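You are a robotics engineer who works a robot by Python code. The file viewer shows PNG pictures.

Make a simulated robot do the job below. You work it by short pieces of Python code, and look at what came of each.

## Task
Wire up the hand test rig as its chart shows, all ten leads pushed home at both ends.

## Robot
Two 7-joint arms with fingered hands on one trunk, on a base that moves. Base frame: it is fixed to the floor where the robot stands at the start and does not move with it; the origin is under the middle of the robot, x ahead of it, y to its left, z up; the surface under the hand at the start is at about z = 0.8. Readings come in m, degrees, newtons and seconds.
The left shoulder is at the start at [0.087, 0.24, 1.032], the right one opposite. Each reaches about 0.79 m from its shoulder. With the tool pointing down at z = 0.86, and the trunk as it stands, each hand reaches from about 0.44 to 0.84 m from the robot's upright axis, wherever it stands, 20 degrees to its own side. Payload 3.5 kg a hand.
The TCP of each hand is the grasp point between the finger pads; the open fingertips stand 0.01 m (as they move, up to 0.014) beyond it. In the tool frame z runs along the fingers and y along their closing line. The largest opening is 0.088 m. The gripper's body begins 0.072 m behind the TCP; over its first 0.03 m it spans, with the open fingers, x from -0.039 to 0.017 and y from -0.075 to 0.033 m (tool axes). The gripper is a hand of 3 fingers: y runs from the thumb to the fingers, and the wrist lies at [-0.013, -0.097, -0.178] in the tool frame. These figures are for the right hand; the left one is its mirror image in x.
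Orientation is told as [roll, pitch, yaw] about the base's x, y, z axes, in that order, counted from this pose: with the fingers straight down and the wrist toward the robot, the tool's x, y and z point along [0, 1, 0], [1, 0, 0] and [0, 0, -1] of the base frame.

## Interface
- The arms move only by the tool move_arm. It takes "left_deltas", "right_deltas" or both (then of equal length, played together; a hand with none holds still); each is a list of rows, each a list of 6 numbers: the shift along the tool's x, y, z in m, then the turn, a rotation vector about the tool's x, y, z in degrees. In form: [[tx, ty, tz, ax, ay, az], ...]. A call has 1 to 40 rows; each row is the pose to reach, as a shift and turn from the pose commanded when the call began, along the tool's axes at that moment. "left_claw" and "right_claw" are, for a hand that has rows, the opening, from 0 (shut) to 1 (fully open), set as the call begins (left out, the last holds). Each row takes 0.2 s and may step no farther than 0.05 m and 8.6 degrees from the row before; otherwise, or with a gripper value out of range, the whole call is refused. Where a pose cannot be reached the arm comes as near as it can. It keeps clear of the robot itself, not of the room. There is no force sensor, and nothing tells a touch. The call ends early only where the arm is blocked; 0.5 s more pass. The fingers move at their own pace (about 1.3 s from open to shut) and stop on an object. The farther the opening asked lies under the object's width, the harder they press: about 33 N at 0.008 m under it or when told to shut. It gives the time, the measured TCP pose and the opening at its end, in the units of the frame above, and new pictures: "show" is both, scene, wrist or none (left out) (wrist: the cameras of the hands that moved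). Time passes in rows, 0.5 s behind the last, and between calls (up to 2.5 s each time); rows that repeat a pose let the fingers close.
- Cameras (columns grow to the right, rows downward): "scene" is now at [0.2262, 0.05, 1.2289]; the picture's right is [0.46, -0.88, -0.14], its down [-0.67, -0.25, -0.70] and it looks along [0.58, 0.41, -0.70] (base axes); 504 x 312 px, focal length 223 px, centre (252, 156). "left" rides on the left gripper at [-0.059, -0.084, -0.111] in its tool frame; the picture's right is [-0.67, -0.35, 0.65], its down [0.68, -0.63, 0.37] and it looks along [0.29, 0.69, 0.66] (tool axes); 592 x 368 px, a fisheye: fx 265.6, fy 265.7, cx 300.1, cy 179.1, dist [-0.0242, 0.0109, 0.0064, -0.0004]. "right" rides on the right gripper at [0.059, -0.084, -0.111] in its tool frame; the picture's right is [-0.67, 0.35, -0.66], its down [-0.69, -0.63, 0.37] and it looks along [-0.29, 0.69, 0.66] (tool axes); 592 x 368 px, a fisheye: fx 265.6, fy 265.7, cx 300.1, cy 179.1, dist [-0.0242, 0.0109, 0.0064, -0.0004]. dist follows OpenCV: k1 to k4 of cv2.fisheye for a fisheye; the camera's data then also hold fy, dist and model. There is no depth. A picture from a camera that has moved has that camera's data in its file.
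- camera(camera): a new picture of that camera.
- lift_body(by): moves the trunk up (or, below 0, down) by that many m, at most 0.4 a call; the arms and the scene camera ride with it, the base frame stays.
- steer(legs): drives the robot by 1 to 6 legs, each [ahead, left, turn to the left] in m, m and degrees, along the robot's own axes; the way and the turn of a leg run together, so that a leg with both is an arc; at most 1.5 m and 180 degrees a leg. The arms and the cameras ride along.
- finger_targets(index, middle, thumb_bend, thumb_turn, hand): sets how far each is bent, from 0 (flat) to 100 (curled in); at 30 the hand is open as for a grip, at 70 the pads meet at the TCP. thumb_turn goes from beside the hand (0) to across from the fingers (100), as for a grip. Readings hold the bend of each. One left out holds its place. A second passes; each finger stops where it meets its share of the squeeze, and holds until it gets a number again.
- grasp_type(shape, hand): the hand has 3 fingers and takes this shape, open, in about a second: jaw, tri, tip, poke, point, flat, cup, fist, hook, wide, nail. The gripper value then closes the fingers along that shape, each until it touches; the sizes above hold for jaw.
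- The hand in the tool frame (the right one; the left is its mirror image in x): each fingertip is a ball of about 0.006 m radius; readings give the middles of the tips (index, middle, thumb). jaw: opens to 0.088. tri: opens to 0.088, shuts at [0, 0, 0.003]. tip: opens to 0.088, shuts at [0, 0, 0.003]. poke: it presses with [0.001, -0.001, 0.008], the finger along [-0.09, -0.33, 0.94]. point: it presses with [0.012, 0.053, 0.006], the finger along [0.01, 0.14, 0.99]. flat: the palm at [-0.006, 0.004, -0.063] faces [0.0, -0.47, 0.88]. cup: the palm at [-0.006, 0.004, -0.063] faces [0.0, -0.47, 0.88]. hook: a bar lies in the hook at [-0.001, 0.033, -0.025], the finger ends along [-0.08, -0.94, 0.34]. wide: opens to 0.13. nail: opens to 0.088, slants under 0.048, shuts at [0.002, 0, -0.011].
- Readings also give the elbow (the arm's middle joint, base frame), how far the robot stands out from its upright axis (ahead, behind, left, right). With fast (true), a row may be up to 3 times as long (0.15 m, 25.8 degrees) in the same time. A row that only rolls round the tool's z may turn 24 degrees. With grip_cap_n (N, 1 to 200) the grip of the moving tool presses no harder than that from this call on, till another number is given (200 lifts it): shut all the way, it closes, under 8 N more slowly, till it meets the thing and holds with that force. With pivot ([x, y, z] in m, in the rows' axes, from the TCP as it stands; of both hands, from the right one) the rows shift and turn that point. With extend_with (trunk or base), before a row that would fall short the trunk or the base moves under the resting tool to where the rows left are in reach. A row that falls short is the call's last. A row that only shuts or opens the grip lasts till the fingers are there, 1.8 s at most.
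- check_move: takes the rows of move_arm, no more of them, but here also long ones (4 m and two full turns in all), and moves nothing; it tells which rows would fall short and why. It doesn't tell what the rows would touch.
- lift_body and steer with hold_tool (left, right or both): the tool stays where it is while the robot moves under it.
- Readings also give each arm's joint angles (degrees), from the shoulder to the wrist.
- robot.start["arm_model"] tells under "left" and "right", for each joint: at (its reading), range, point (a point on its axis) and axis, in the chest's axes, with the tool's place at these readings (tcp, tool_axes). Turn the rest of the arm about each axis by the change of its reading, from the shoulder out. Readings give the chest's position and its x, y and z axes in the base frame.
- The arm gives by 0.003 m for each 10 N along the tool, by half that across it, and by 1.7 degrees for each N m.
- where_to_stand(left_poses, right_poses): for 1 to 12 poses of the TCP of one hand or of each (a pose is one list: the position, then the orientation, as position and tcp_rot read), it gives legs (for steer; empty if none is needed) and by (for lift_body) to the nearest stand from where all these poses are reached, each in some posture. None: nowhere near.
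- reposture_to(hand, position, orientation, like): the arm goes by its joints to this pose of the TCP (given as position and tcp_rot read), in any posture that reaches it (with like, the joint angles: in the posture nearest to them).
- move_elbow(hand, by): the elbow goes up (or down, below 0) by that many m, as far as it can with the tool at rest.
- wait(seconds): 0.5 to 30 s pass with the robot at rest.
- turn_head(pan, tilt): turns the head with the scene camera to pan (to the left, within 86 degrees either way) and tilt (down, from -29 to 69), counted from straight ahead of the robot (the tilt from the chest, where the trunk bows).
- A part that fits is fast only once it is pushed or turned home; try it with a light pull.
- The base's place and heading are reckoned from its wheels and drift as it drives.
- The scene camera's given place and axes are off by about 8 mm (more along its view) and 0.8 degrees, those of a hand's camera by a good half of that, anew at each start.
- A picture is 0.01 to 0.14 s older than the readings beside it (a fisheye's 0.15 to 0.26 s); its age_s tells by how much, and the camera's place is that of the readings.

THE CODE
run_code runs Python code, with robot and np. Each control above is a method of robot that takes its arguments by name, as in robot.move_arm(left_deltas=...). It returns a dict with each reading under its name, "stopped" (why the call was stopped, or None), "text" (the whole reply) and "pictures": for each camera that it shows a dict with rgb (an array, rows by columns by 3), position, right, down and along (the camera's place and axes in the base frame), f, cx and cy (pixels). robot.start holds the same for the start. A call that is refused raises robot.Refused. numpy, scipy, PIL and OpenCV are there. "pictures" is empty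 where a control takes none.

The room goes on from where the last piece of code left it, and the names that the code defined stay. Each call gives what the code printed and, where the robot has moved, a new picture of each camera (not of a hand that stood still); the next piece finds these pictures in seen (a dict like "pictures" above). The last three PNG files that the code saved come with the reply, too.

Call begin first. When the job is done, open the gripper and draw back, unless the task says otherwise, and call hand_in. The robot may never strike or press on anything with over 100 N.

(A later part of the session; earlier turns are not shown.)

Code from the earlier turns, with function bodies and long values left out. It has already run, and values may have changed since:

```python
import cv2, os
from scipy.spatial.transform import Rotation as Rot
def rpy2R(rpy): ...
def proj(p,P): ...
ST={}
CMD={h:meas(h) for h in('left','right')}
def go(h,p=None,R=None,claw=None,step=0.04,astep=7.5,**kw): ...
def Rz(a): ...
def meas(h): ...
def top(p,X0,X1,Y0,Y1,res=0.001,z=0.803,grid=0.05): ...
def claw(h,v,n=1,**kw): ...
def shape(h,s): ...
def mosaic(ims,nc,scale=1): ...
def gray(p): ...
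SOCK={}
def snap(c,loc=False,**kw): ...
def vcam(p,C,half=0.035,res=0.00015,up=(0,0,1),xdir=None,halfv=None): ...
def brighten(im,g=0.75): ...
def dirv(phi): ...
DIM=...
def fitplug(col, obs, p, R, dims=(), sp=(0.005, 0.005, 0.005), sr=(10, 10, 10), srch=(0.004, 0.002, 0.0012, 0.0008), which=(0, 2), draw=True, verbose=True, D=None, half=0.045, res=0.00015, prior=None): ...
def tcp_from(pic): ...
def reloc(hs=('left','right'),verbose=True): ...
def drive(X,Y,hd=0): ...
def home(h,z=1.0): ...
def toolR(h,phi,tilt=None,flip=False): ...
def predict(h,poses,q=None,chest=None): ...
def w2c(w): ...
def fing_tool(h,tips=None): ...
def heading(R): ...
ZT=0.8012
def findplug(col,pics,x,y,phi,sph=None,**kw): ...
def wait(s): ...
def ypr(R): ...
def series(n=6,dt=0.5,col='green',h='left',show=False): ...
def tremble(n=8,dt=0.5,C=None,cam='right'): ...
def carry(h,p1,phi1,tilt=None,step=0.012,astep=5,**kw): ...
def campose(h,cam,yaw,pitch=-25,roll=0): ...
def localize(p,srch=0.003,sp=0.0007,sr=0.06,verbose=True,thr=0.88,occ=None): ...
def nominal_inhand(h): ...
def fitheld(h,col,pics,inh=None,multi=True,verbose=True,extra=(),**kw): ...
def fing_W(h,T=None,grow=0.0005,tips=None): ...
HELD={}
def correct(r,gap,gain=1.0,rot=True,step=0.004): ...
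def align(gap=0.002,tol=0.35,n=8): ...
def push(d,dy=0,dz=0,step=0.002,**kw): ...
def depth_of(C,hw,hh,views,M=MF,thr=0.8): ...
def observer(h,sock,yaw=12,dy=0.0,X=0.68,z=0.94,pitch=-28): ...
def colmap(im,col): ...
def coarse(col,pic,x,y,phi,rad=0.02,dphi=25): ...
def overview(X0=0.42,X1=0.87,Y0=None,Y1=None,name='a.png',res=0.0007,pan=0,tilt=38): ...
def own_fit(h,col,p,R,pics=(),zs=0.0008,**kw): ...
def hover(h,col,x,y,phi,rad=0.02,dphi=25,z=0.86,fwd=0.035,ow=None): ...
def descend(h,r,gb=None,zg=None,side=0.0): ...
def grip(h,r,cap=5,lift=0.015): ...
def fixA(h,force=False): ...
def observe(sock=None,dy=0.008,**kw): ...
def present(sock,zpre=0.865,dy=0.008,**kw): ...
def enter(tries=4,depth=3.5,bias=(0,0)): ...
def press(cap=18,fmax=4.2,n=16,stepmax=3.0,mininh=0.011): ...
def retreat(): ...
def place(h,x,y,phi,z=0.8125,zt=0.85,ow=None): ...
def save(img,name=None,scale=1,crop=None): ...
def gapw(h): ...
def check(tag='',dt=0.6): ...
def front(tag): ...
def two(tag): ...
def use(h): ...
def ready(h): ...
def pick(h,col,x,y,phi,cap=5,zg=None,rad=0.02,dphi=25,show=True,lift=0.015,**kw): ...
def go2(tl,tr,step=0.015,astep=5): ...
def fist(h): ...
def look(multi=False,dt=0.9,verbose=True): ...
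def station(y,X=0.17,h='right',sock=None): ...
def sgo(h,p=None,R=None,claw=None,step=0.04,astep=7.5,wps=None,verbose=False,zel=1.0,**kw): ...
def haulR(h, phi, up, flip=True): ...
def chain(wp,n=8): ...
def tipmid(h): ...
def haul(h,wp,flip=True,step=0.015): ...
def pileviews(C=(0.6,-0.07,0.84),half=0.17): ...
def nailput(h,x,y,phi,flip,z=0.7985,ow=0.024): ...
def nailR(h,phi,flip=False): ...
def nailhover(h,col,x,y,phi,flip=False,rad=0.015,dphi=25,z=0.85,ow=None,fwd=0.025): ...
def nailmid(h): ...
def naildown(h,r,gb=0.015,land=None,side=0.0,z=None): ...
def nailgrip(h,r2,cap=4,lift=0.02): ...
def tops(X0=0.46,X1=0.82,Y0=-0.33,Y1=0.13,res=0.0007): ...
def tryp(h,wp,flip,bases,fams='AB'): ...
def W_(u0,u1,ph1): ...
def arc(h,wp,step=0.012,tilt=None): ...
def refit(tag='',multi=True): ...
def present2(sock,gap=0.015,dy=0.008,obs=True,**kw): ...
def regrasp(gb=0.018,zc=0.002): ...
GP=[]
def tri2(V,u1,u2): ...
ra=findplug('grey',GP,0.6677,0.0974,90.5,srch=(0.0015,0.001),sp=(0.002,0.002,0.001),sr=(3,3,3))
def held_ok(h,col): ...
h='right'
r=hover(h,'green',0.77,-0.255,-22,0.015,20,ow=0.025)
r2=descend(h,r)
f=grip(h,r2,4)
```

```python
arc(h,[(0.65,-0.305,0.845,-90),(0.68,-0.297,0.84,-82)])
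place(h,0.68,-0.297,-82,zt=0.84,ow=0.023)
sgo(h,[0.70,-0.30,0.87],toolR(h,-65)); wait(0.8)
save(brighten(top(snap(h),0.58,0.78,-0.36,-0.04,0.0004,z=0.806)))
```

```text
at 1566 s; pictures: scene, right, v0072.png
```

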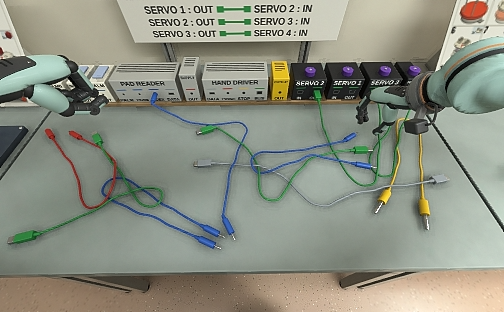

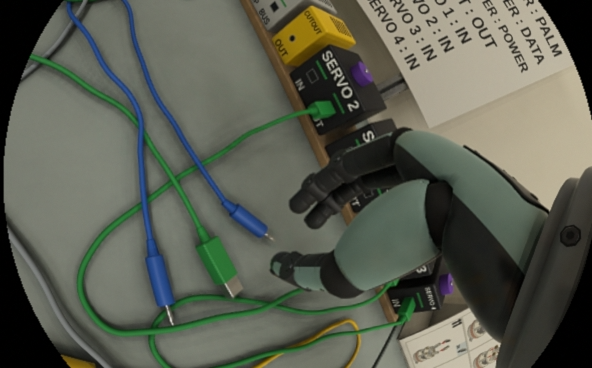

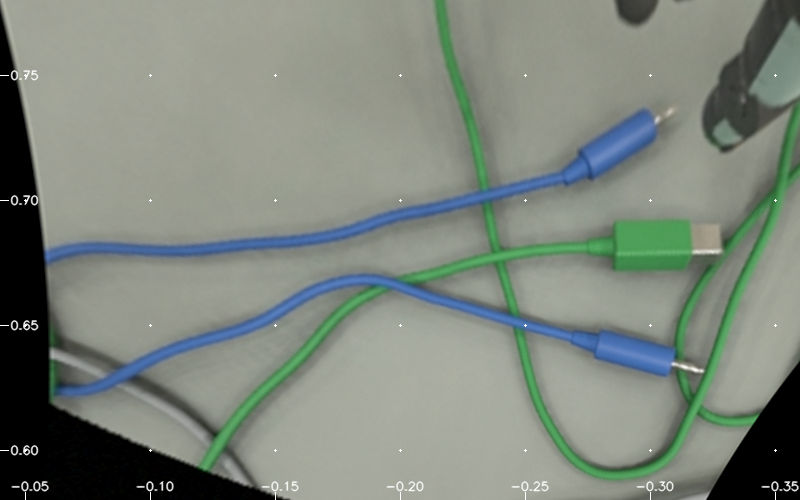

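```python
WU=[(0.724,-0.287,0.795,-55,0),(0.73,-0.26,0.9,-45,0),(0.72,-0.13,1.04,-10,0),(0.62,0.03,1.05,20,0),(0.53,0.14,0.95,35,0),(0.475,0.20,0.8,40,0)]
ps=[(p,haulR(h,a,u,False)) for p,a,u in chain(WU,10)]
pr=predict(h,ps); print(max(a[1] for a in pr),np.array([a[0] for a in pr])[::10].round(0),pr[-1][0].round(0),min(a[2][2] for a in pr))
r=nailhover(h,'blue',0.724,-0.287,-55); assert r['ninl'][0]>60
r2=naildown(h,r); f=nailgrip(h,r2,cap=3.5); save(mosaic(r['ims']+f['ims'],2))
```

```text
5.814575538554297e-05 [[ 109.   77. -110.  102.  100.  -29.   19.]
 [ 116.   78. -100.   98.  127.  -48.    1.]
 [ 124.   58.  -86.   78.  158.  -79.  -17.]
 [ 126.   38.  -78.   77.  162.  -83.  -22.]
 [ 121.   19.  -80.   79.  151.  -70.  -29.]] [111.   3. -87.  72. 138. -59. -36.] 1.0401497839901719
fit blue p [ 0.729  -0.2999  0.8074] ypr [-57.6   0.1  -0. ] sd mm [0.38 0.16 0.69] deg [0.03 1.98 1.08] inl [114] of [114] {}
score 0.83
fit blue p [ 0.7285 -0.2999  0.8073] ypr [-57.5   0.4  -0. ] sd mm [0.4  0.24 0.49] deg [0.01 1.79 1.34] inl [83] of [83] {}
xy err [0.6 1.5 0. ]
down [ 0.7212 -0.289   0.7951] [[0.0023, 0.0169, -0.0103], [-0.0078, -0.0037, -0.039], [0.0021, -0.0181, -0.0115]]
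w 0.0082 [[0.0033, 0.0079, -0.0102], [-0.0076, -0.0029, -0.0451], [0.0024, -0.0132, -0.0119]] centre [  1.6  -2.3 -12.8] [-57.7   4.6  -0. ] [64] [64]
at 1577 s; pictures: scene, right, v0073.png
```

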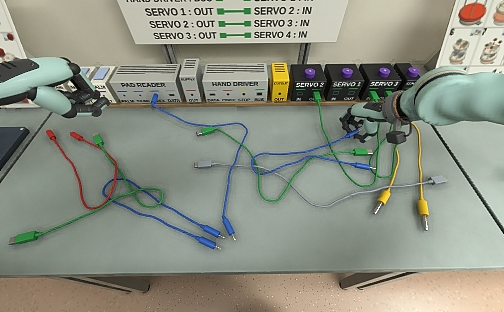

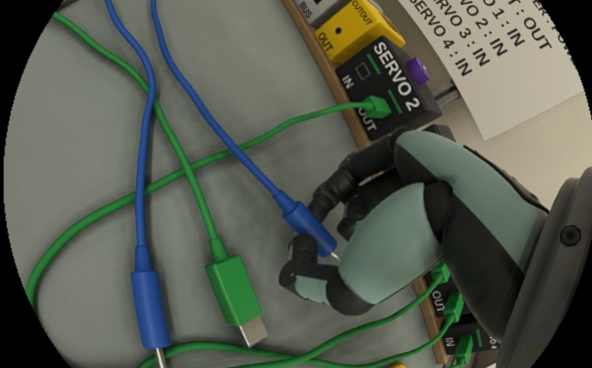

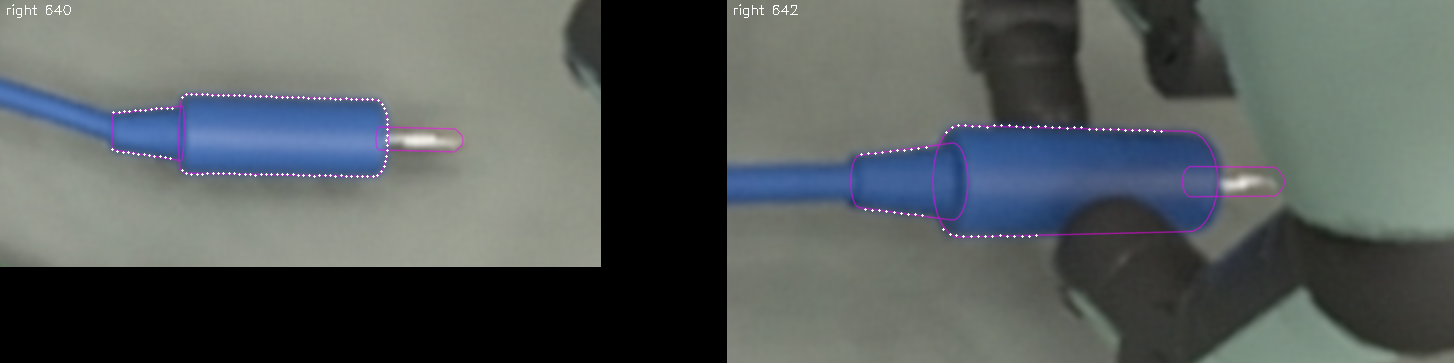

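```python
haul(h,[(0.73,-0.26,0.9,-45,0),(0.715,-0.16,1.02,-15,0),(0.64,-0.06,1.07,10,0)],flip=False,step=0.018); ims=[tops(0.46,0.84,-0.35,0.2)]
assert ST[h+'_gripper_width']>0.004
drive(0.09,0.10,0); print(meas(h)[0])
haul(h,[(0.53,0.13,0.98,30,0),(0.485,0.19,0.87,40,0)],flip=False,step=0.015); ims+=[tops(0.44,0.84,-0.3,0.3)]
save(mosaic(ims,2))
```

```text
w 0.0079 [[0.003, 0.008, -0.0104], [-0.0076, -0.0029, -0.0451], [0.0029, -0.0132, -0.0119]] [120.6, 54.0, -69.8, 85.6, 159.1, -90.1, -11.2]
[0.5914 0.0704 1.0698]
w 0.008 [[0.003, 0.008, -0.0104], [-0.0069, -0.0032, -0.0452], [0.0016, -0.0128, -0.0106]] [101.1, 29.5, -69.9, 95.8, 137.0, -78.4, -25.6]
at 1594 s; pictures: scene, right, left, v0074.png
```

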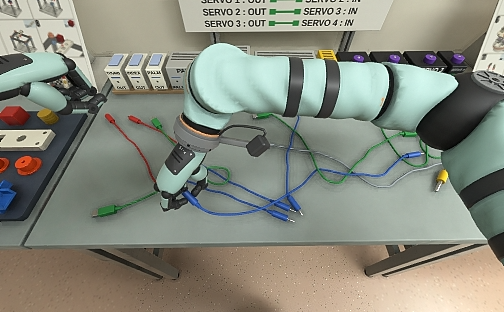

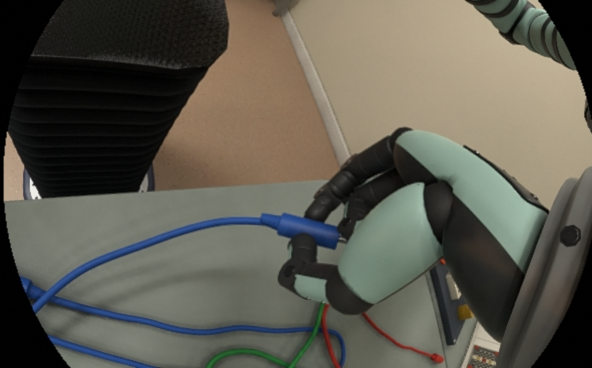

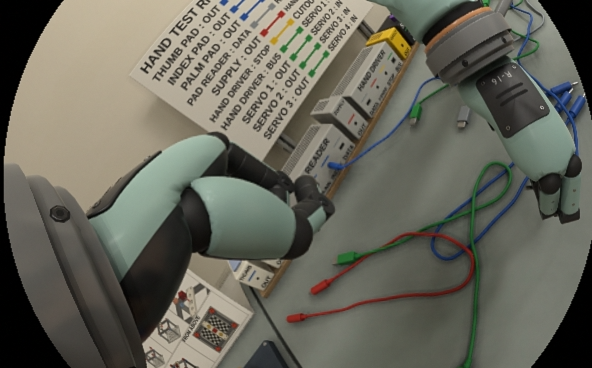

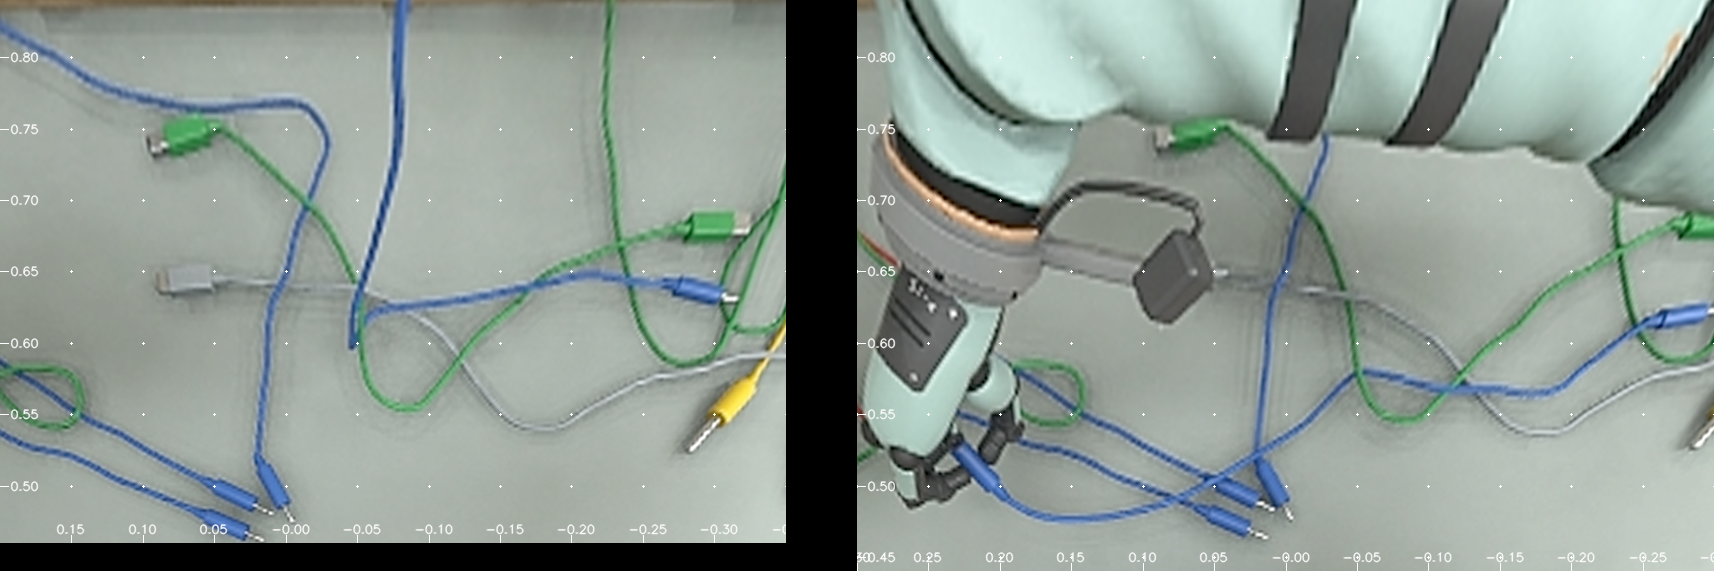

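```python
nailput(h,0.482,0.198,40,False,ow=0.028); HELD.clear()
sgo(h,wps=[([0.53,0.10,0.92],nailR(h,0)),home(h)]); s=overview(Y0=-0.4,Y1=0.52,res=0.0007,pan=0)
```

```text
at 1606 s; pictures: scene, right, v0075.png
```

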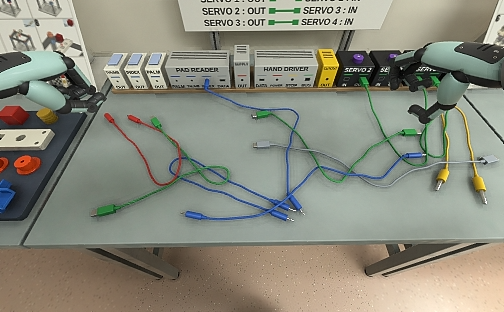

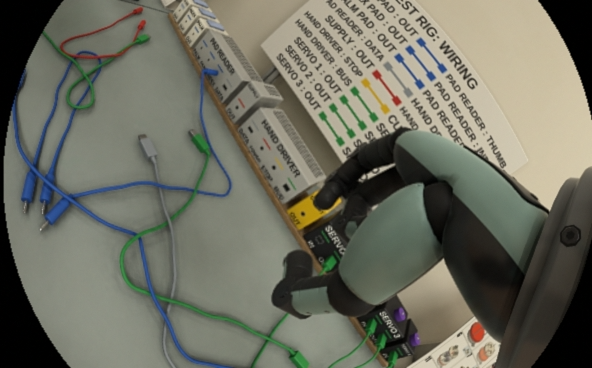

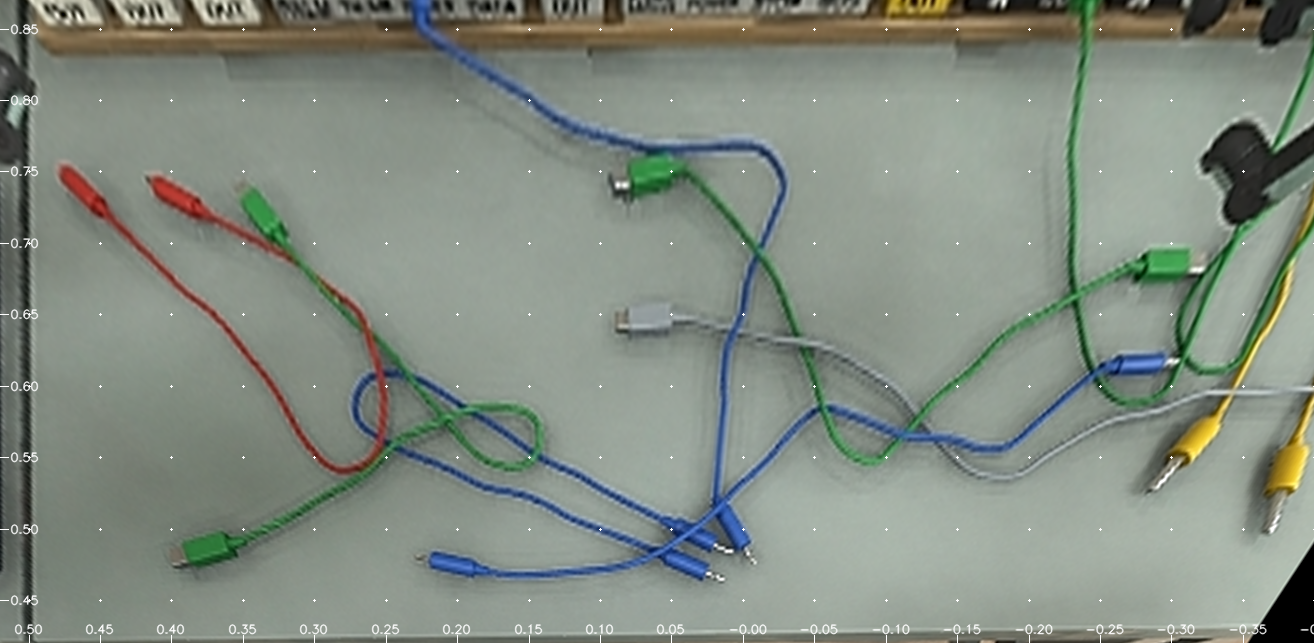

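```python
fist('right'); ready('left'); station(-0.04,X=0.17,h='left'); h='left'
sgo(h,[0.65,0.10,0.86],toolR(h,88),claw=w2c(0.026)); wait(0.9)
a=snap(h); x,y,phi,sc=coarse('grey',a,0.65,0.065,88,0.02,20); print(x,y,phi,sc)
r=own_fit(h,'grey',np.array([x,y,ZT+0.00435])+dirv(phi)*0.0145,Rz(phi),srch=(0.0025,0.0015,0.001),sr=(3,3,6),zs=0.0004)
save(mosaic(r['ims'],1))
```

```text
loc left 646 n 73 / 74 face 31 med 0.07 d mm [-1.7 -2.3 -0.2] deg [-0.   -0.09 -0.14] sd [0.04 0.11 0.11]
reloc: base [ 0.1684 -0.0325  0.0426] -> [ 0.1666 -0.0337 -0.102 ]
0.6472112244991578 0.05889895654777792 92 0.31817282908139255
fit grey p [0.6472 0.0735 0.8058] ypr [92.8  1.  -0.2] sd mm [0.24 0.11 0.38] deg [2.71 1.38 0.7 ] inl [100] of [109] {}
at 1620 s; pictures: scene, right, left, v0076.png
```

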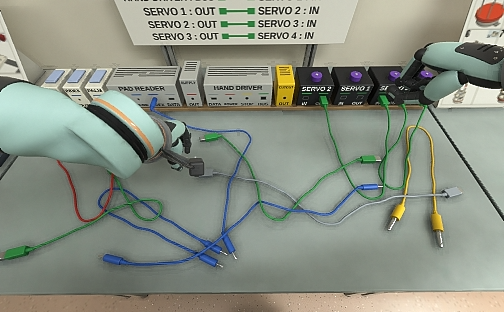

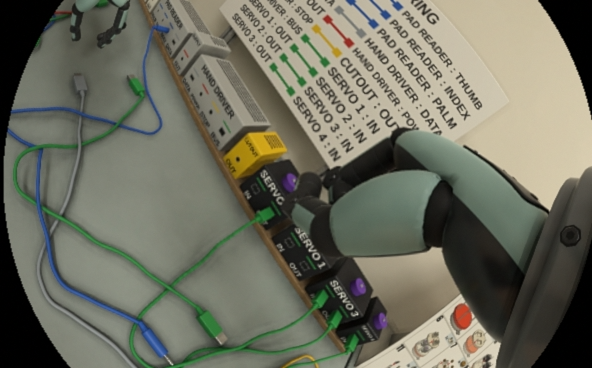

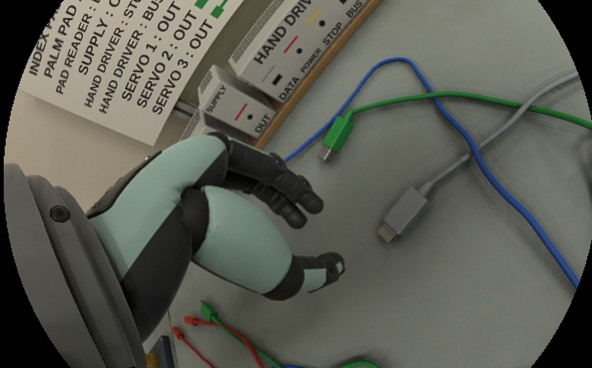

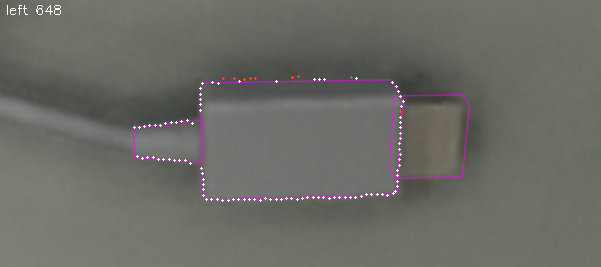

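```python
save(brighten(top(r['pic'],0.56,0.79,-0.07,0.12,0.0003,z=0.805,grid=0.02)))
```

```text
at 1620 s; pictures: v0077.png
```

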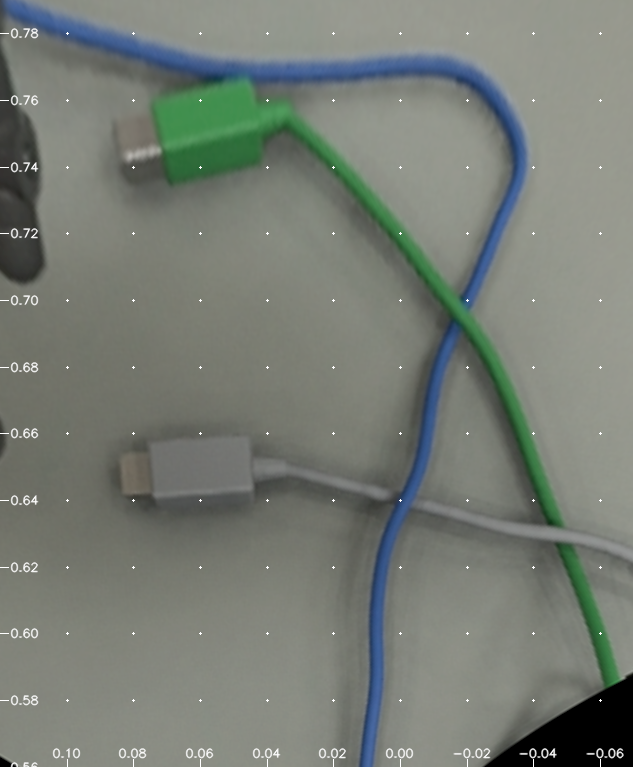

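```python
RYB=r
def cordpick(h,x,y,phi,cap=5,ow=0.015,lift=0.015):
    if ST[h+'_shape']!='nail': shape(h,'nail')
    R=nailR(h,phi); gp=np.array([x,y,0.815])-R@nailmid(h)
    sgo(h,gp+[0,0,0.02],R,claw=w2c(ow)); sgo(h,gp,R); wait(0.6); off=meas(h)[0]-CMD[h][0]; gp=gp-0.6*off
    go(h,[gp[0],gp[1],0.794],None,step=0.005,verbose=False); wait(0.6)
    claw(h,0,n=6,grip_cap_n=cap,verbose=False); wait(0.5)
    go(h,CMD[h][0]+[0,0,lift],None,step=0.005,verbose=False); wait(0.8); b=snap(h)
    return brighten(vcam(b,b['tcp'][h][0]+[0,0,0.011],0.05,0.0002)['rgb'])
sgo(h,[0.62,0.03,0.88],toolR(h,30))
im=cordpick(h,0.595,0.007,5)
sgo(h,wps=[([0.61,0.03,0.85],nailR(h,10)),([0.66,0.09,0.86],nailR(h,30))],step=0.012); wait(0.6)
save(mosaic([im,brighten(snap('right')['rgb'])],2))
```

```text
at 1638 s; pictures: scene, left, v0078.png
```

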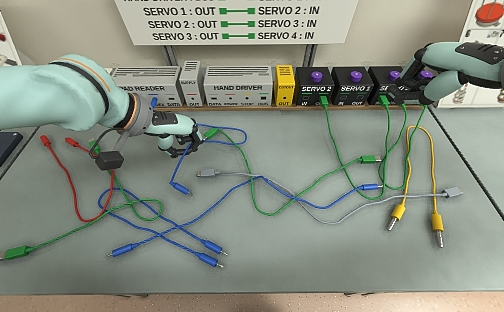

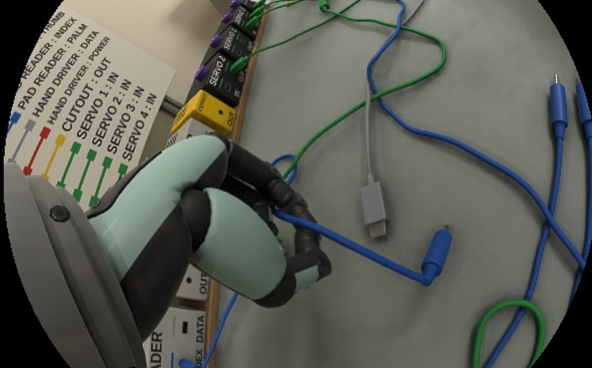

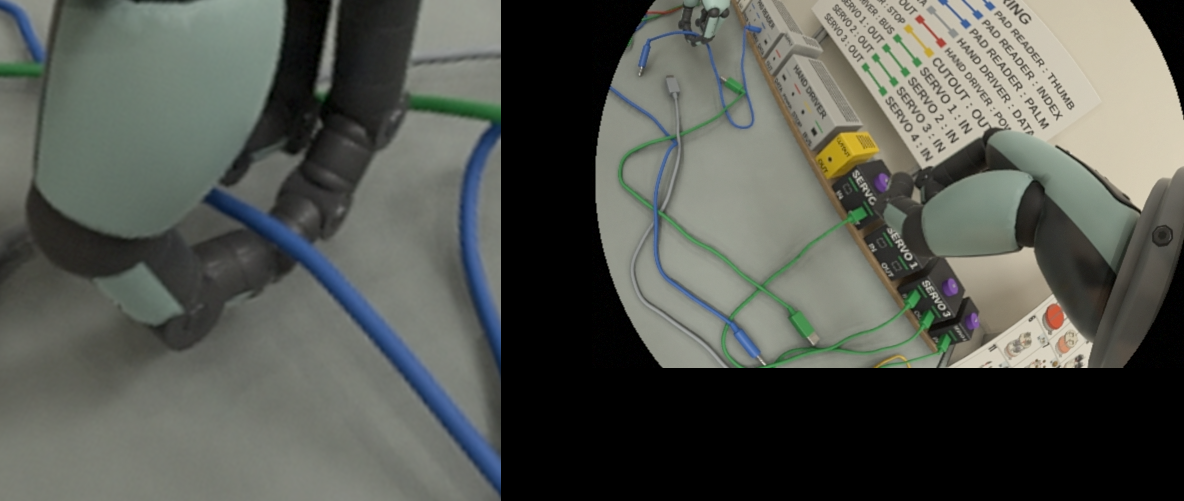

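```python
sgo(h,[0.685,0.135,0.83],nailR(h,35),step=0.012); go(h,[0.685,0.135,0.798],None,step=0.006,verbose=False)
claw(h,w2c(0.022),n=4,verbose=False); wait(0.5); go(h,[0.685,0.135,0.86],None,step=0.012,verbose=False)
sgo(h,[0.66,0.12,0.89],toolR(h,60)); ready(h)
sgo(h,[0.65,0.10,0.86],toolR(h,90),claw=w2c(0.026)); wait(0.9)
a=snap(h); x,y,phi,sc=coarse('grey',a,0.65,0.06,92,0.02,20); print(x,y,phi,sc)
r=own_fit(h,'grey',np.array([x,y,ZT+0.00435])+dirv(phi)*0.0145,Rz(phi),srch=(0.0025,0.0015,0.001),sr=(3,3,6),zs=0.0004)
save(mosaic(r['ims']+[brighten(top(a,0.54,0.8,-0.1,0.14,0.0004,z=0.805))],2))
```

```text
0.6464400262715976 0.05560379856545629 96 0.31217938158885544
fit grey p [0.6475 0.0702 0.8058] ypr [92.7  2.3  0.3] sd mm [0.24 0.12 0.38] deg [2.73 1.42 0.71] inl [92] of [113] {}
at 1651 s; pictures: scene, left, v0079.png
```

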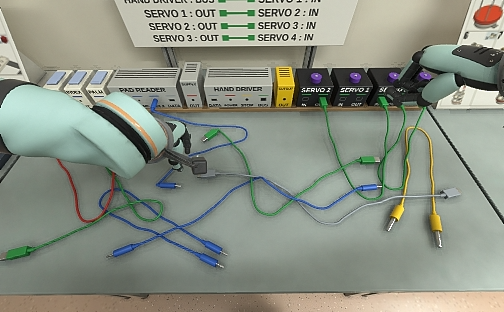

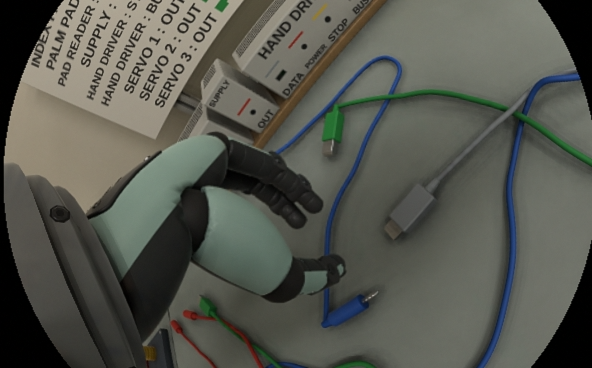

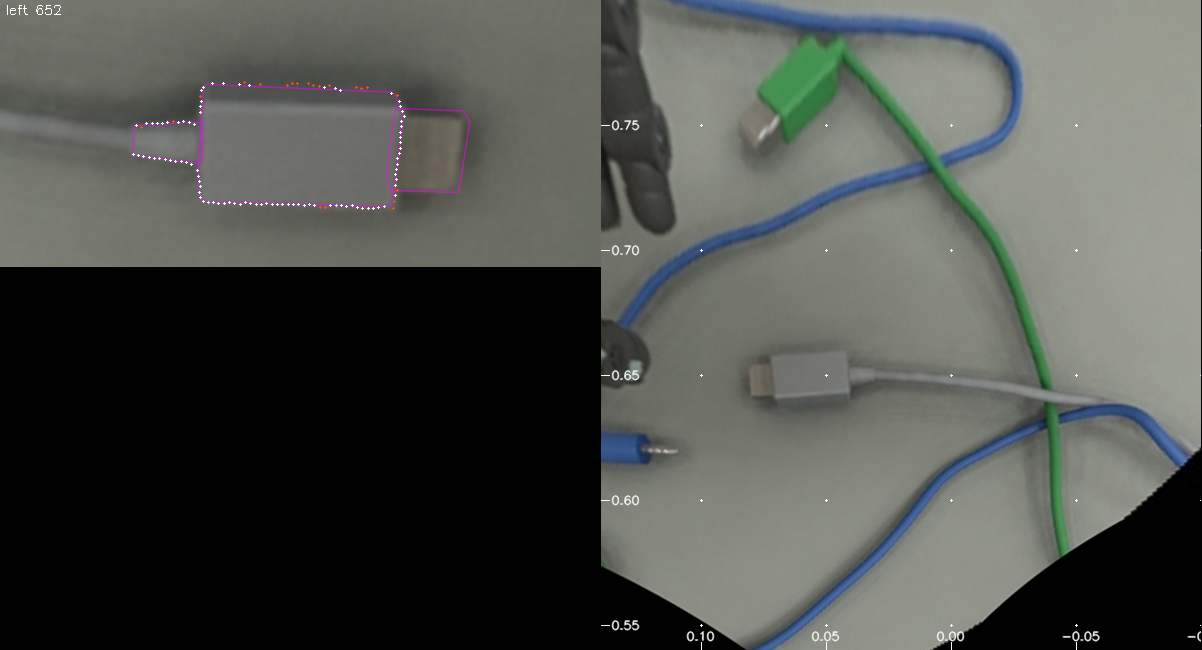

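```python
def greydown(h,r,gb=0.016,zg=0.8100):
    phi=heading(r['R']); gp=r['p']-dirv(phi)*gb; gp[2]=zg
    sgo(h,gp+[0,0,0.022],toolR(h,phi),step=0.02); wait(0.5)
    go(h,gp+[0,0,0.005],None,step=0.006,verbose=False); wait(0.7)
    r2=own_fit(h,'grey',r['p'],r['R'],srch=(0.002,0.0012,0.001),sr=(3,3,4),zs=0.0004)
    d=r2['p']-dirv(phi)*gb-r2['T'][0]; d[2]=0; print('xy error mm',(d*1e3).round(1))
    if np.linalg.norm(d)>0.004 or r2['ninl'][0]<25: print('doubtful fit'); d*=0
    go(h,np.r_[(CMD[h][0]+0.8*d)[:2],zg],None,step=0.002,verbose=False); wait(0.5); return r2
r2=greydown(h,r); f=grip(h,r2,4); held_ok(h,'grey')
arc(h,[(0.68,0.03,0.86,70),(0.735,-0.01,0.875,35),(0.77,0.0,0.87,20),(0.78,0.05,0.86,5)]); held_ok(h,'grey'); f2=refit()
save(mosaic(r2['ims']+f['ims']+f2['ims'],2))
```

```text
fit grey p [0.6481 0.0687 0.8061] ypr [91.5  3.5 -2.1] sd mm [0.31 0.44 0.38] deg [2.31 1.87 1.17] inl [57] of [87] {}
xy error mm [0.5 0.9 0. ]
w 0.0113 [[-0.0077, 0.01, 0.0039], [0.0069, 0.0113, 0.0039], [-0.0003, -0.0149, 0.0031]] inh [15.4 -3.6  0.7] ypr [89.1  4.3 -2.5] inl [65] [69]
gap 25.6
gap 24.4
 w 0.0103 centre [-3.6 -5.5 -2.6] axis [0.99 0.04 0.15] ypr [ 2.6  4.5 -4.4] [56] [65]
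at 1668 s; pictures: scene, left, v0080.png
```

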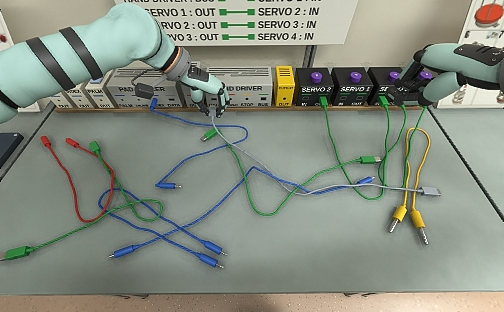

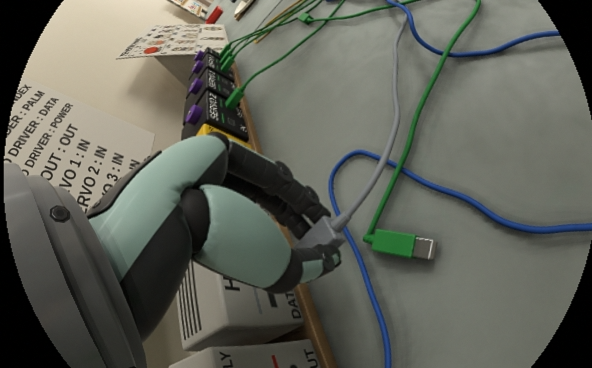

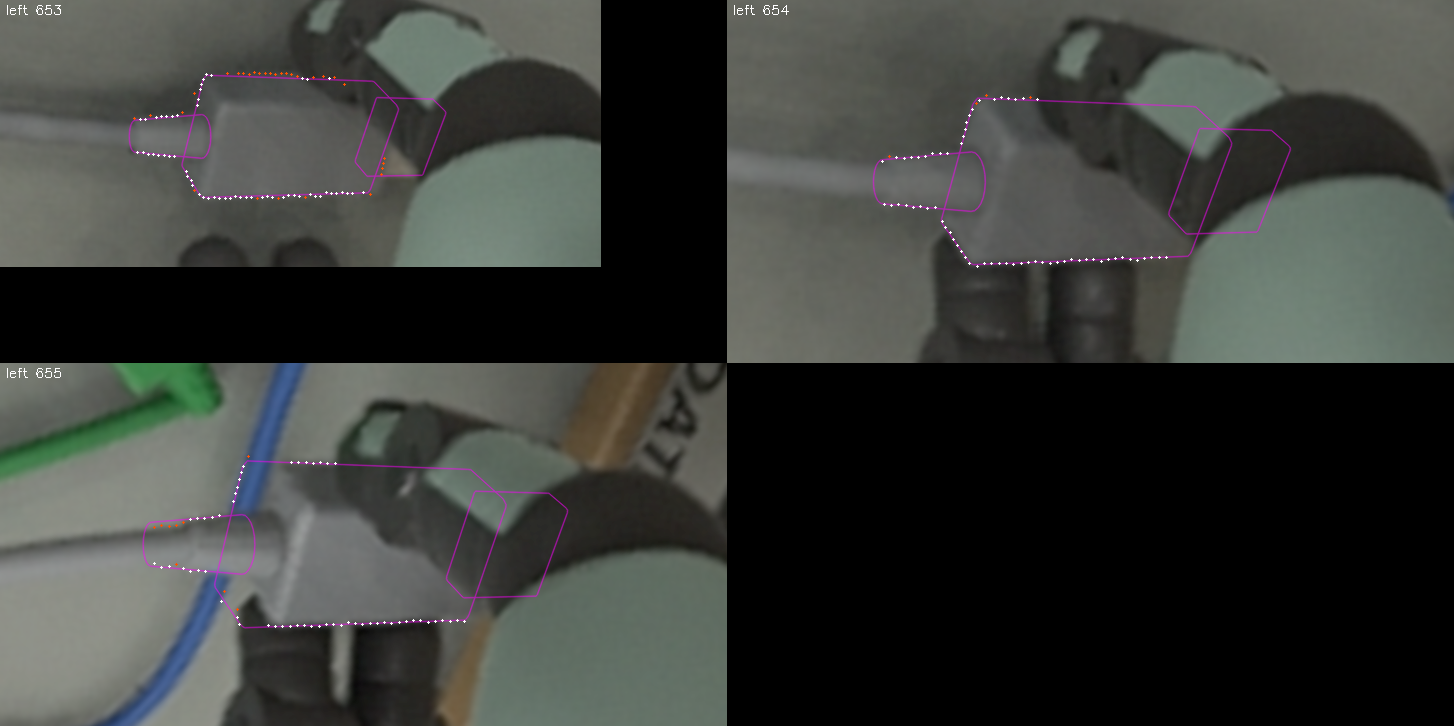

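```python
HELD['sock']='dDATA'; fixA('right')
carry(h,[0.805,SOCK['dDATA'][1],0.8465],0); observe('dDATA'); wait(0.9)
a=snap(h,True); b=snap('right',True); held_ok(h,'grey')
C=meas(h)[0]+[0.005,0,-0.005]; V=[vcam(q,C,0.04,0.0001,xdir=(1,0,0),halfv=0.022) for q in(a,b)]
save(mosaic([brighten(v['rgb']) for v in V]+[cv2.cvtColor((colmap(v['f32'],'grey')*255).astype(np.uint8),cv2.COLOR_GRAY2RGB) for v in V],2))
```

```text
loc left 656 n 16 / 16 face 5 med 0.10 d mm [0.8 1.  0. ] deg [-0.04  0.    0.07] sd [0.14 0.09 0.15]
loc right 657 n 66 / 67 face 38 med 0.06 d mm [1.6 0.4 0.2] deg [-0.04 -0.    0.04] sd [0.05 0.08 0.06]
gap 24.4
at 1678 s; pictures: scene, right, left, v0081.png
```

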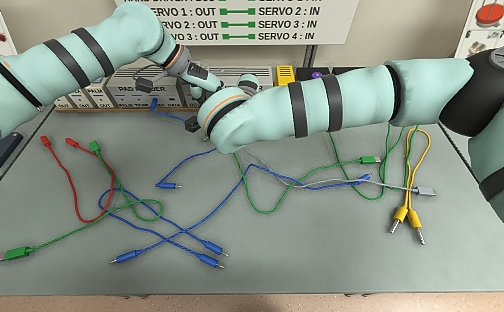

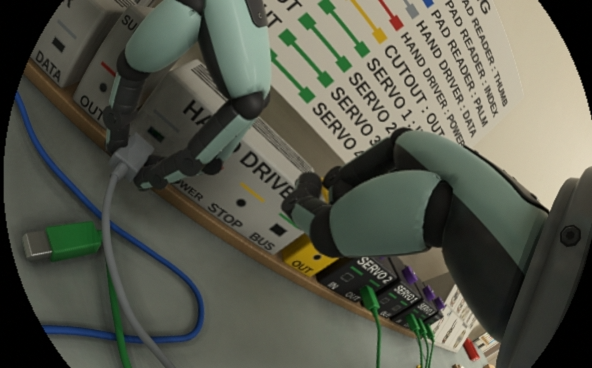

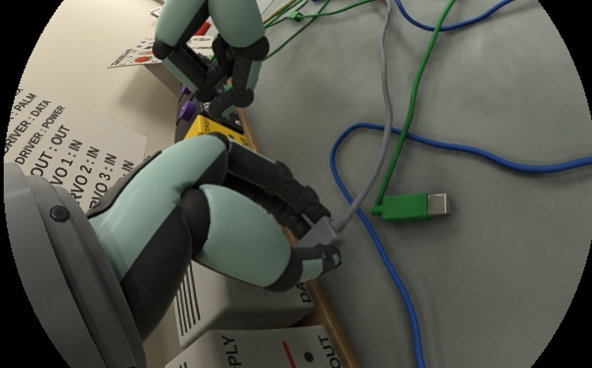

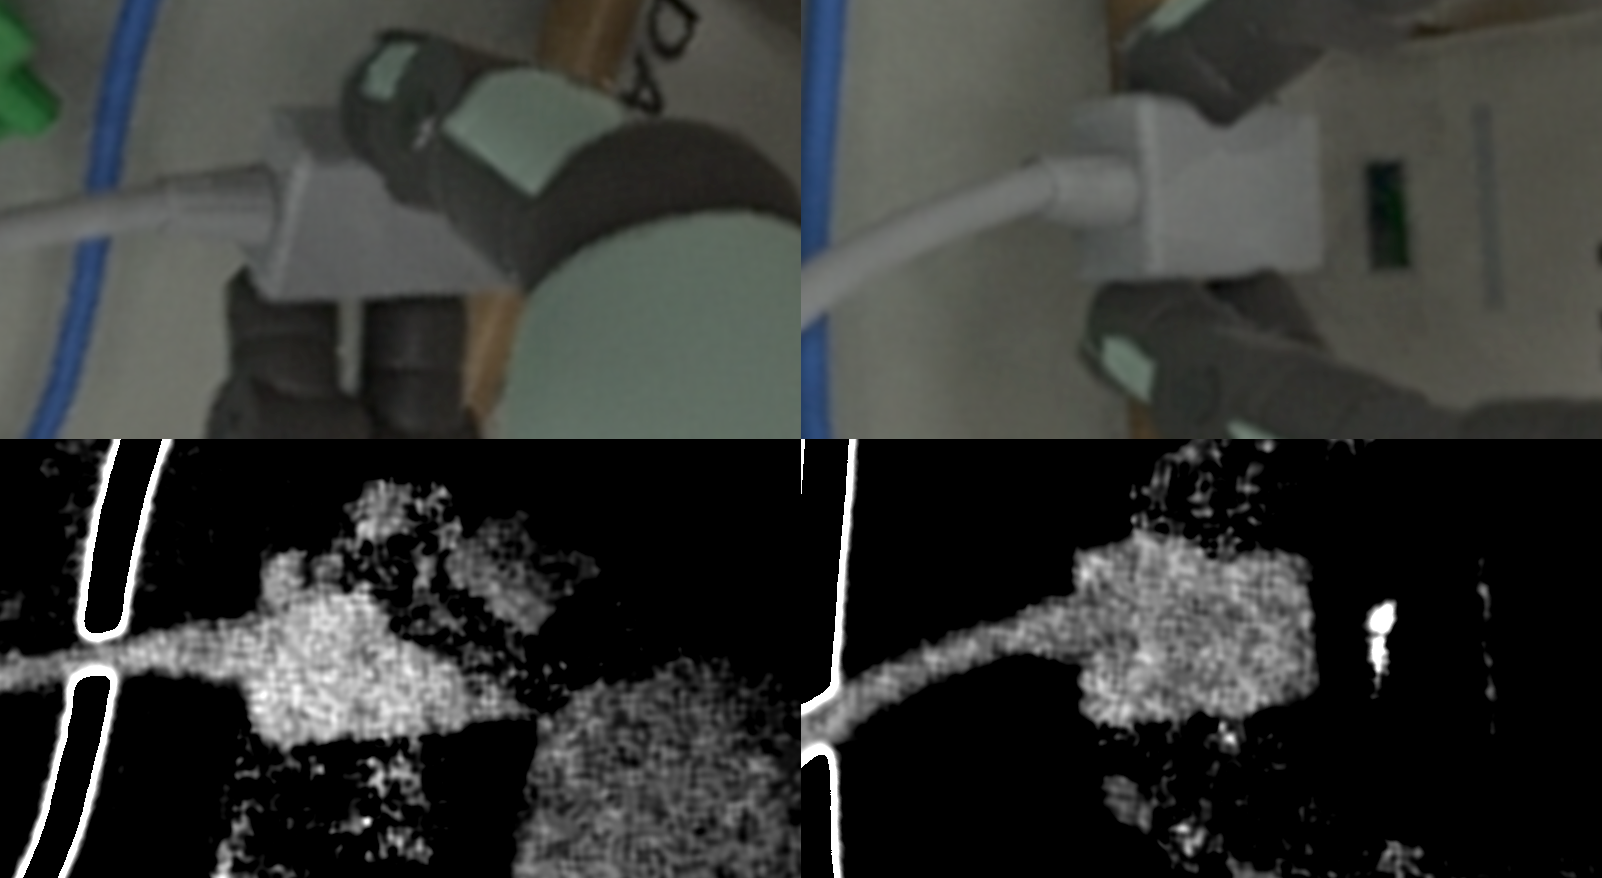

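```python
from scipy.optimize import least_squares
def cornerfit(col,V,pts,p,R):
    D=DIM[col]; 
    def X(n): return np.array([0 if n[0]=='f' else -D['L'],D['W']/2*(1 if n[1]=='l' else -1),D['H']/2*(1 if n[2]=='t' else -1)])
    def fun(x):
        RR=R@Rot.from_rotvec(x[3:]).as_matrix(); e=[]
        for v,P in zip(V,pts):
            for n,u in P.items(): e+=list(proj(v,(p+x[:3]+RR@X(n))[None])[0]-u)
        return np.array(e)
    s=least_squares(fun,np.zeros(6),x_scale=[1e-3]*3+[0.05]*3); print('res px',s.fun.round(0))
    return p+s.x[:3],R@Rot.from_rotvec(s.x[3:]).as_matrix()
p_,R_=cornerfit('grey',V,[dict(rlt=(303,160),rrt=(270,299),rlb=(272,108)),dict(rlt=(342,96),rrt=(349,277),flt=(512,114),frt=(521,265),rlb=(274,108),rrb=(282,279))],meas(h)[0]+[0.016,0,-0.005],np.eye(3))
print(p_,ypr(R_)); T=tcp_from(a); inh=(T[1].T@(p_-T[0]),T[1].T@R_); print(inh[0]*1e3)
sph=fing_W(h,T)
f=fitplug('grey',[(a,None,sph),(b,None,sph)],p_,R_,srch=(0.001,0.0008),sp=(0.002,)*3,sr=(4,4,4),res=0.00011,half=0.04); save(mosaic(f['ims'],2))
```

```text
res px [ 1. -1. -3. -1.  0. -0.  2.  4.  4. -3.  1.  0.  0. -1. -3.  1. -3. -1.]
[0.8231 0.0583 0.844 ] [0.6343 1.0006 1.0672]
[18.0844 -1.7886  5.4448]
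fit grey p [0.8222 0.0579 0.845 ] ypr [ 0.7 -0.3  1.3] sd mm [0.18 0.13 0.16] deg [1.   0.38 0.29] inl [46, 65] of [57, 82] {}
at 1678 s; pictures: v0082.png
```

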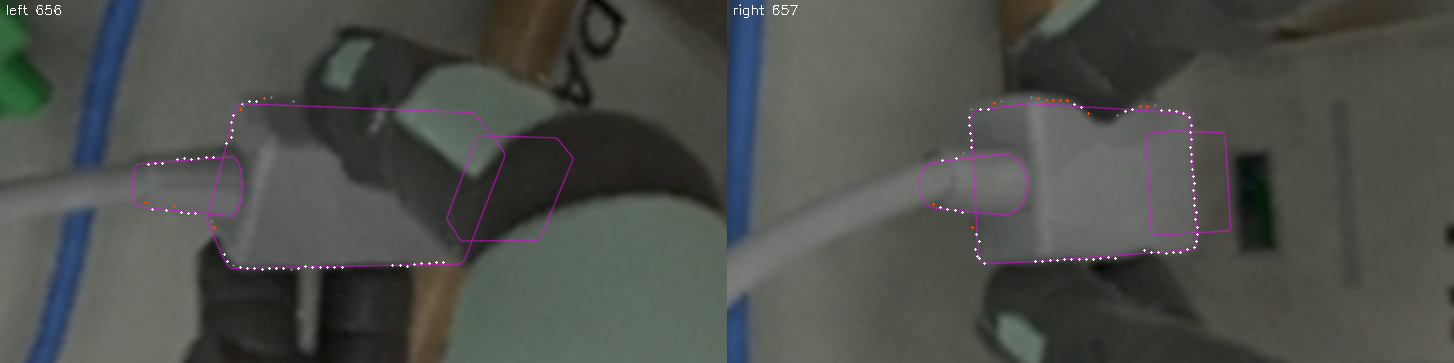

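```python
g=fitplug('grey',[(a,None,sph),(b,None,sph)],f['p'],f['R'],dims=('W','H','L','r0','r1'),srch=(0.001,0.001,0.0008),sp=(0.002,)*3,sr=(4,4,4),res=0.00011,half=0.04)
g2=fitplug('grey',[(q,None,None) for q in GP],ra['p'],ra['R'],dims=('W','H','L','r0','r1'),srch=(0.001,0.001,0.0008),sp=(0.002,)*3,sr=(4,4,4),res=0.00011,half=0.04)
save(mosaic(g['ims']+g2['ims'],2))
```

```text
fit grey p [0.823  0.0582 0.844 ] ypr [0.5 1.8 1.4] sd mm [0.5  0.15 0.35] deg [0.94 0.74 0.32] inl [47, 72] of [55, 83] {'W': np.float64(16.65), 'H': np.float64(9.55), 'L': np.float64(29.49), 'r0': np.float64(3.01), 'r1': np.float64(2.7)}
fit grey p [0.6678 0.111  0.8054] ypr [89.6  0.5  1.4] sd mm [0.12 0.23 0.22] deg [1.21 0.6  0.36] inl [85, 74] of [91, 78] {'W': np.float64(15.97), 'H': np.float64(9.81), 'L': np.float64(28.42), 'r0': np.float64(3.45), 'r1': np.float64(2.28)}
at 1678 s; pictures: v0083.png
```

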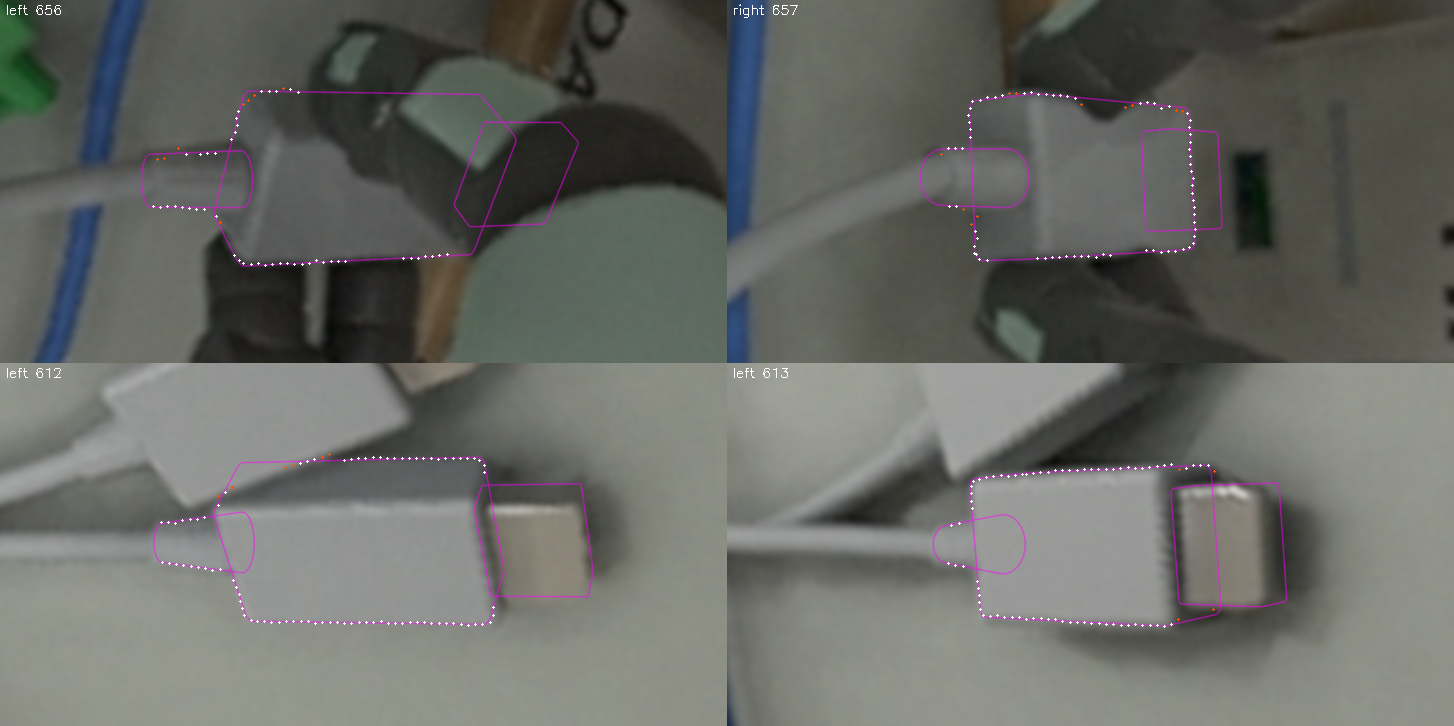

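```python
DIM['grey'].update(L=0.0291,W=0.0162,H=0.0095,Lt=0.0103,r0=0.0033,r1=0.0024)
_fitheld0=fitheld
def fitheld(h,col,pics,inh=None,multi=True,verbose=True,extra=(),**kw):
    if col!='grey': return _fitheld0(h,col,pics,inh,multi,verbose,extra,**kw)
    own=[q for q in pics if q['name']==h]; T=tcp_from(own[0]) if own else meas(h)
    sph=fing_W(h,T); inh=inh or nominal_inhand(h); p0=T[0]+T[1]@inh[0]; Rp=T[1]@inh[1]
    obs=[(q,None,sph) for q in pics]; best=None; k=dict(sp=(0.002,)*3,sr=(4,3,4),verbose=False,prior=(p0,Rp))
    for d in ([(0,0,0),(2,0,0),(-2,0,0),(-4,0,0),(0,0,1.5),(0,0,-1.5),(0,1.5,0),(0,-1.5,0)] if multi else [(0,0,0),(-1.5,0,0)]):
        r=fitplug(col,obs,p0+Rp@np.array(d)*1e-3,Rp,srch=(0.0015,0.0012,0.001),draw=False,**k)
        if best is None or sum(r['ninl'])>sum(best['ninl']): best=r
    r=fitplug(col,obs,best['p'],best['R'],srch=(0.001,0.0008),res=0.00011,half=0.04,**k)
    r['inh']=(T[1].T@(r['p']-T[0]),T[1].T@r['R']); r['T']=T; r['tip']=r['p']+r['R'][:,0]*DIM[col]['Lt']
    return r
HELD['inh']=inh; r=look(); r=look()
ok=enter(tries=1); print(ok); save(mosaic(HELD['r']['ims'],2))
```

```text
tip [-17.14   1.73   3.28] ypr [-0.6  1.1 -0.4] gap 27.4 inh [17.6 -1.4  5. ] hand-cmd [-0.3  0.4  1.7] inl [55, 61] [64, 76] loc 16 66 w 0.0093
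tip [-17.13   1.85   3.43] ypr [-0.2  0.5 -0.3] gap 27.4 inh [17.6 -1.5  5. ] hand-cmd [-0.3  0.4  1.7] inl [48, 64] [63, 77] loc 16 66 w 0.0093
tip [-4.71 -0.74 -0.59] ypr [0.3 1.1 1.1] gap 15.0 inh [17.6 -1.4  5.2] hand-cmd [-0.  -0.4  1.4] inl [50, 63] [61, 83] loc 15 67 w 0.0093
tip [-2.81 -0.05  1.16] ypr [-1.2 -1.  -0.5] gap 13.1 inh [17.2 -1.4  4.7] hand-cmd [-0.4 -0.   2.1] inl [49, 66] [60, 75] loc 17 68 w 0.0093
tip [-1.02 -0.41 -0.06] ypr [1.1 0.2 0.8] gap 11.3 inh [17.3 -1.6  4.9] hand-cmd [ 0.4 -0.7  1.9] inl [44, 57] [58, 82] loc 17 67 w 0.0093
tip [-2.53 -0.3  -0.52] ypr [ 0.6 -0.3  0.8] gap 12.8 inh [17.2 -1.7  4.8] hand-cmd [ 0.  -1.2  1.2] inl [46, 65] [60, 82] loc 15 68 w 0.0093
tip [-1.74  0.06 -0.43] ypr [ 0.5 -0.2  0.4] gap 12.0 inh [17.4 -1.7  4.9] hand-cmd [ 0. -1.  1.] inl [51, 62] [63, 83] loc 16 67 w 0.0093
tip [-1.71 -0.03 -0.42] ypr [ 0.4 -0.5  0. ] gap 12.0 inh [17.4 -1.6  4.9] hand-cmd [ 0.3 -0.9  0.7] inl [42, 64] [59, 82] loc 16 67 w 0.0093
tip [-2.28  0.24  0.82] ypr [ 0.1 -0.5  0.4] gap 12.6 inh [17.5 -1.6  5. ] hand-cmd [ 0.  -0.6  1.7] inl [43, 68] [57, 82] loc 16 66 w 0.0093
tip [-2.   -0.55 -0.57] ypr [ 0.5 -0.4  0.8] gap 12.3 inh [17.5 -1.7  4.9] hand-cmd [ 0.  -1.3  0.8] inl [44, 61] [57, 80] loc 16 67 w 0.0093
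tip [-2.56 -0.07 -0.48] ypr [ 0.4 -0.1  0.5] gap 12.9 inh [17.4 -1.7  5. ] hand-cmd [-0.5 -1.2  0.6] inl [45, 63] [61, 82] loc 17 68 w 0.0093
tip [ 2.78 -0.49  0.9 ] ypr [ 2.3 -1.   1.6] gap 7.5 inh [16.  -1.7  4.7] hand-cmd [-0.8 -2.1  1.4] inl [41, 56] [52, 75] loc 18 65 w 0.0088
True
at 1699 s; pictures: scene, left, v0084.png
```

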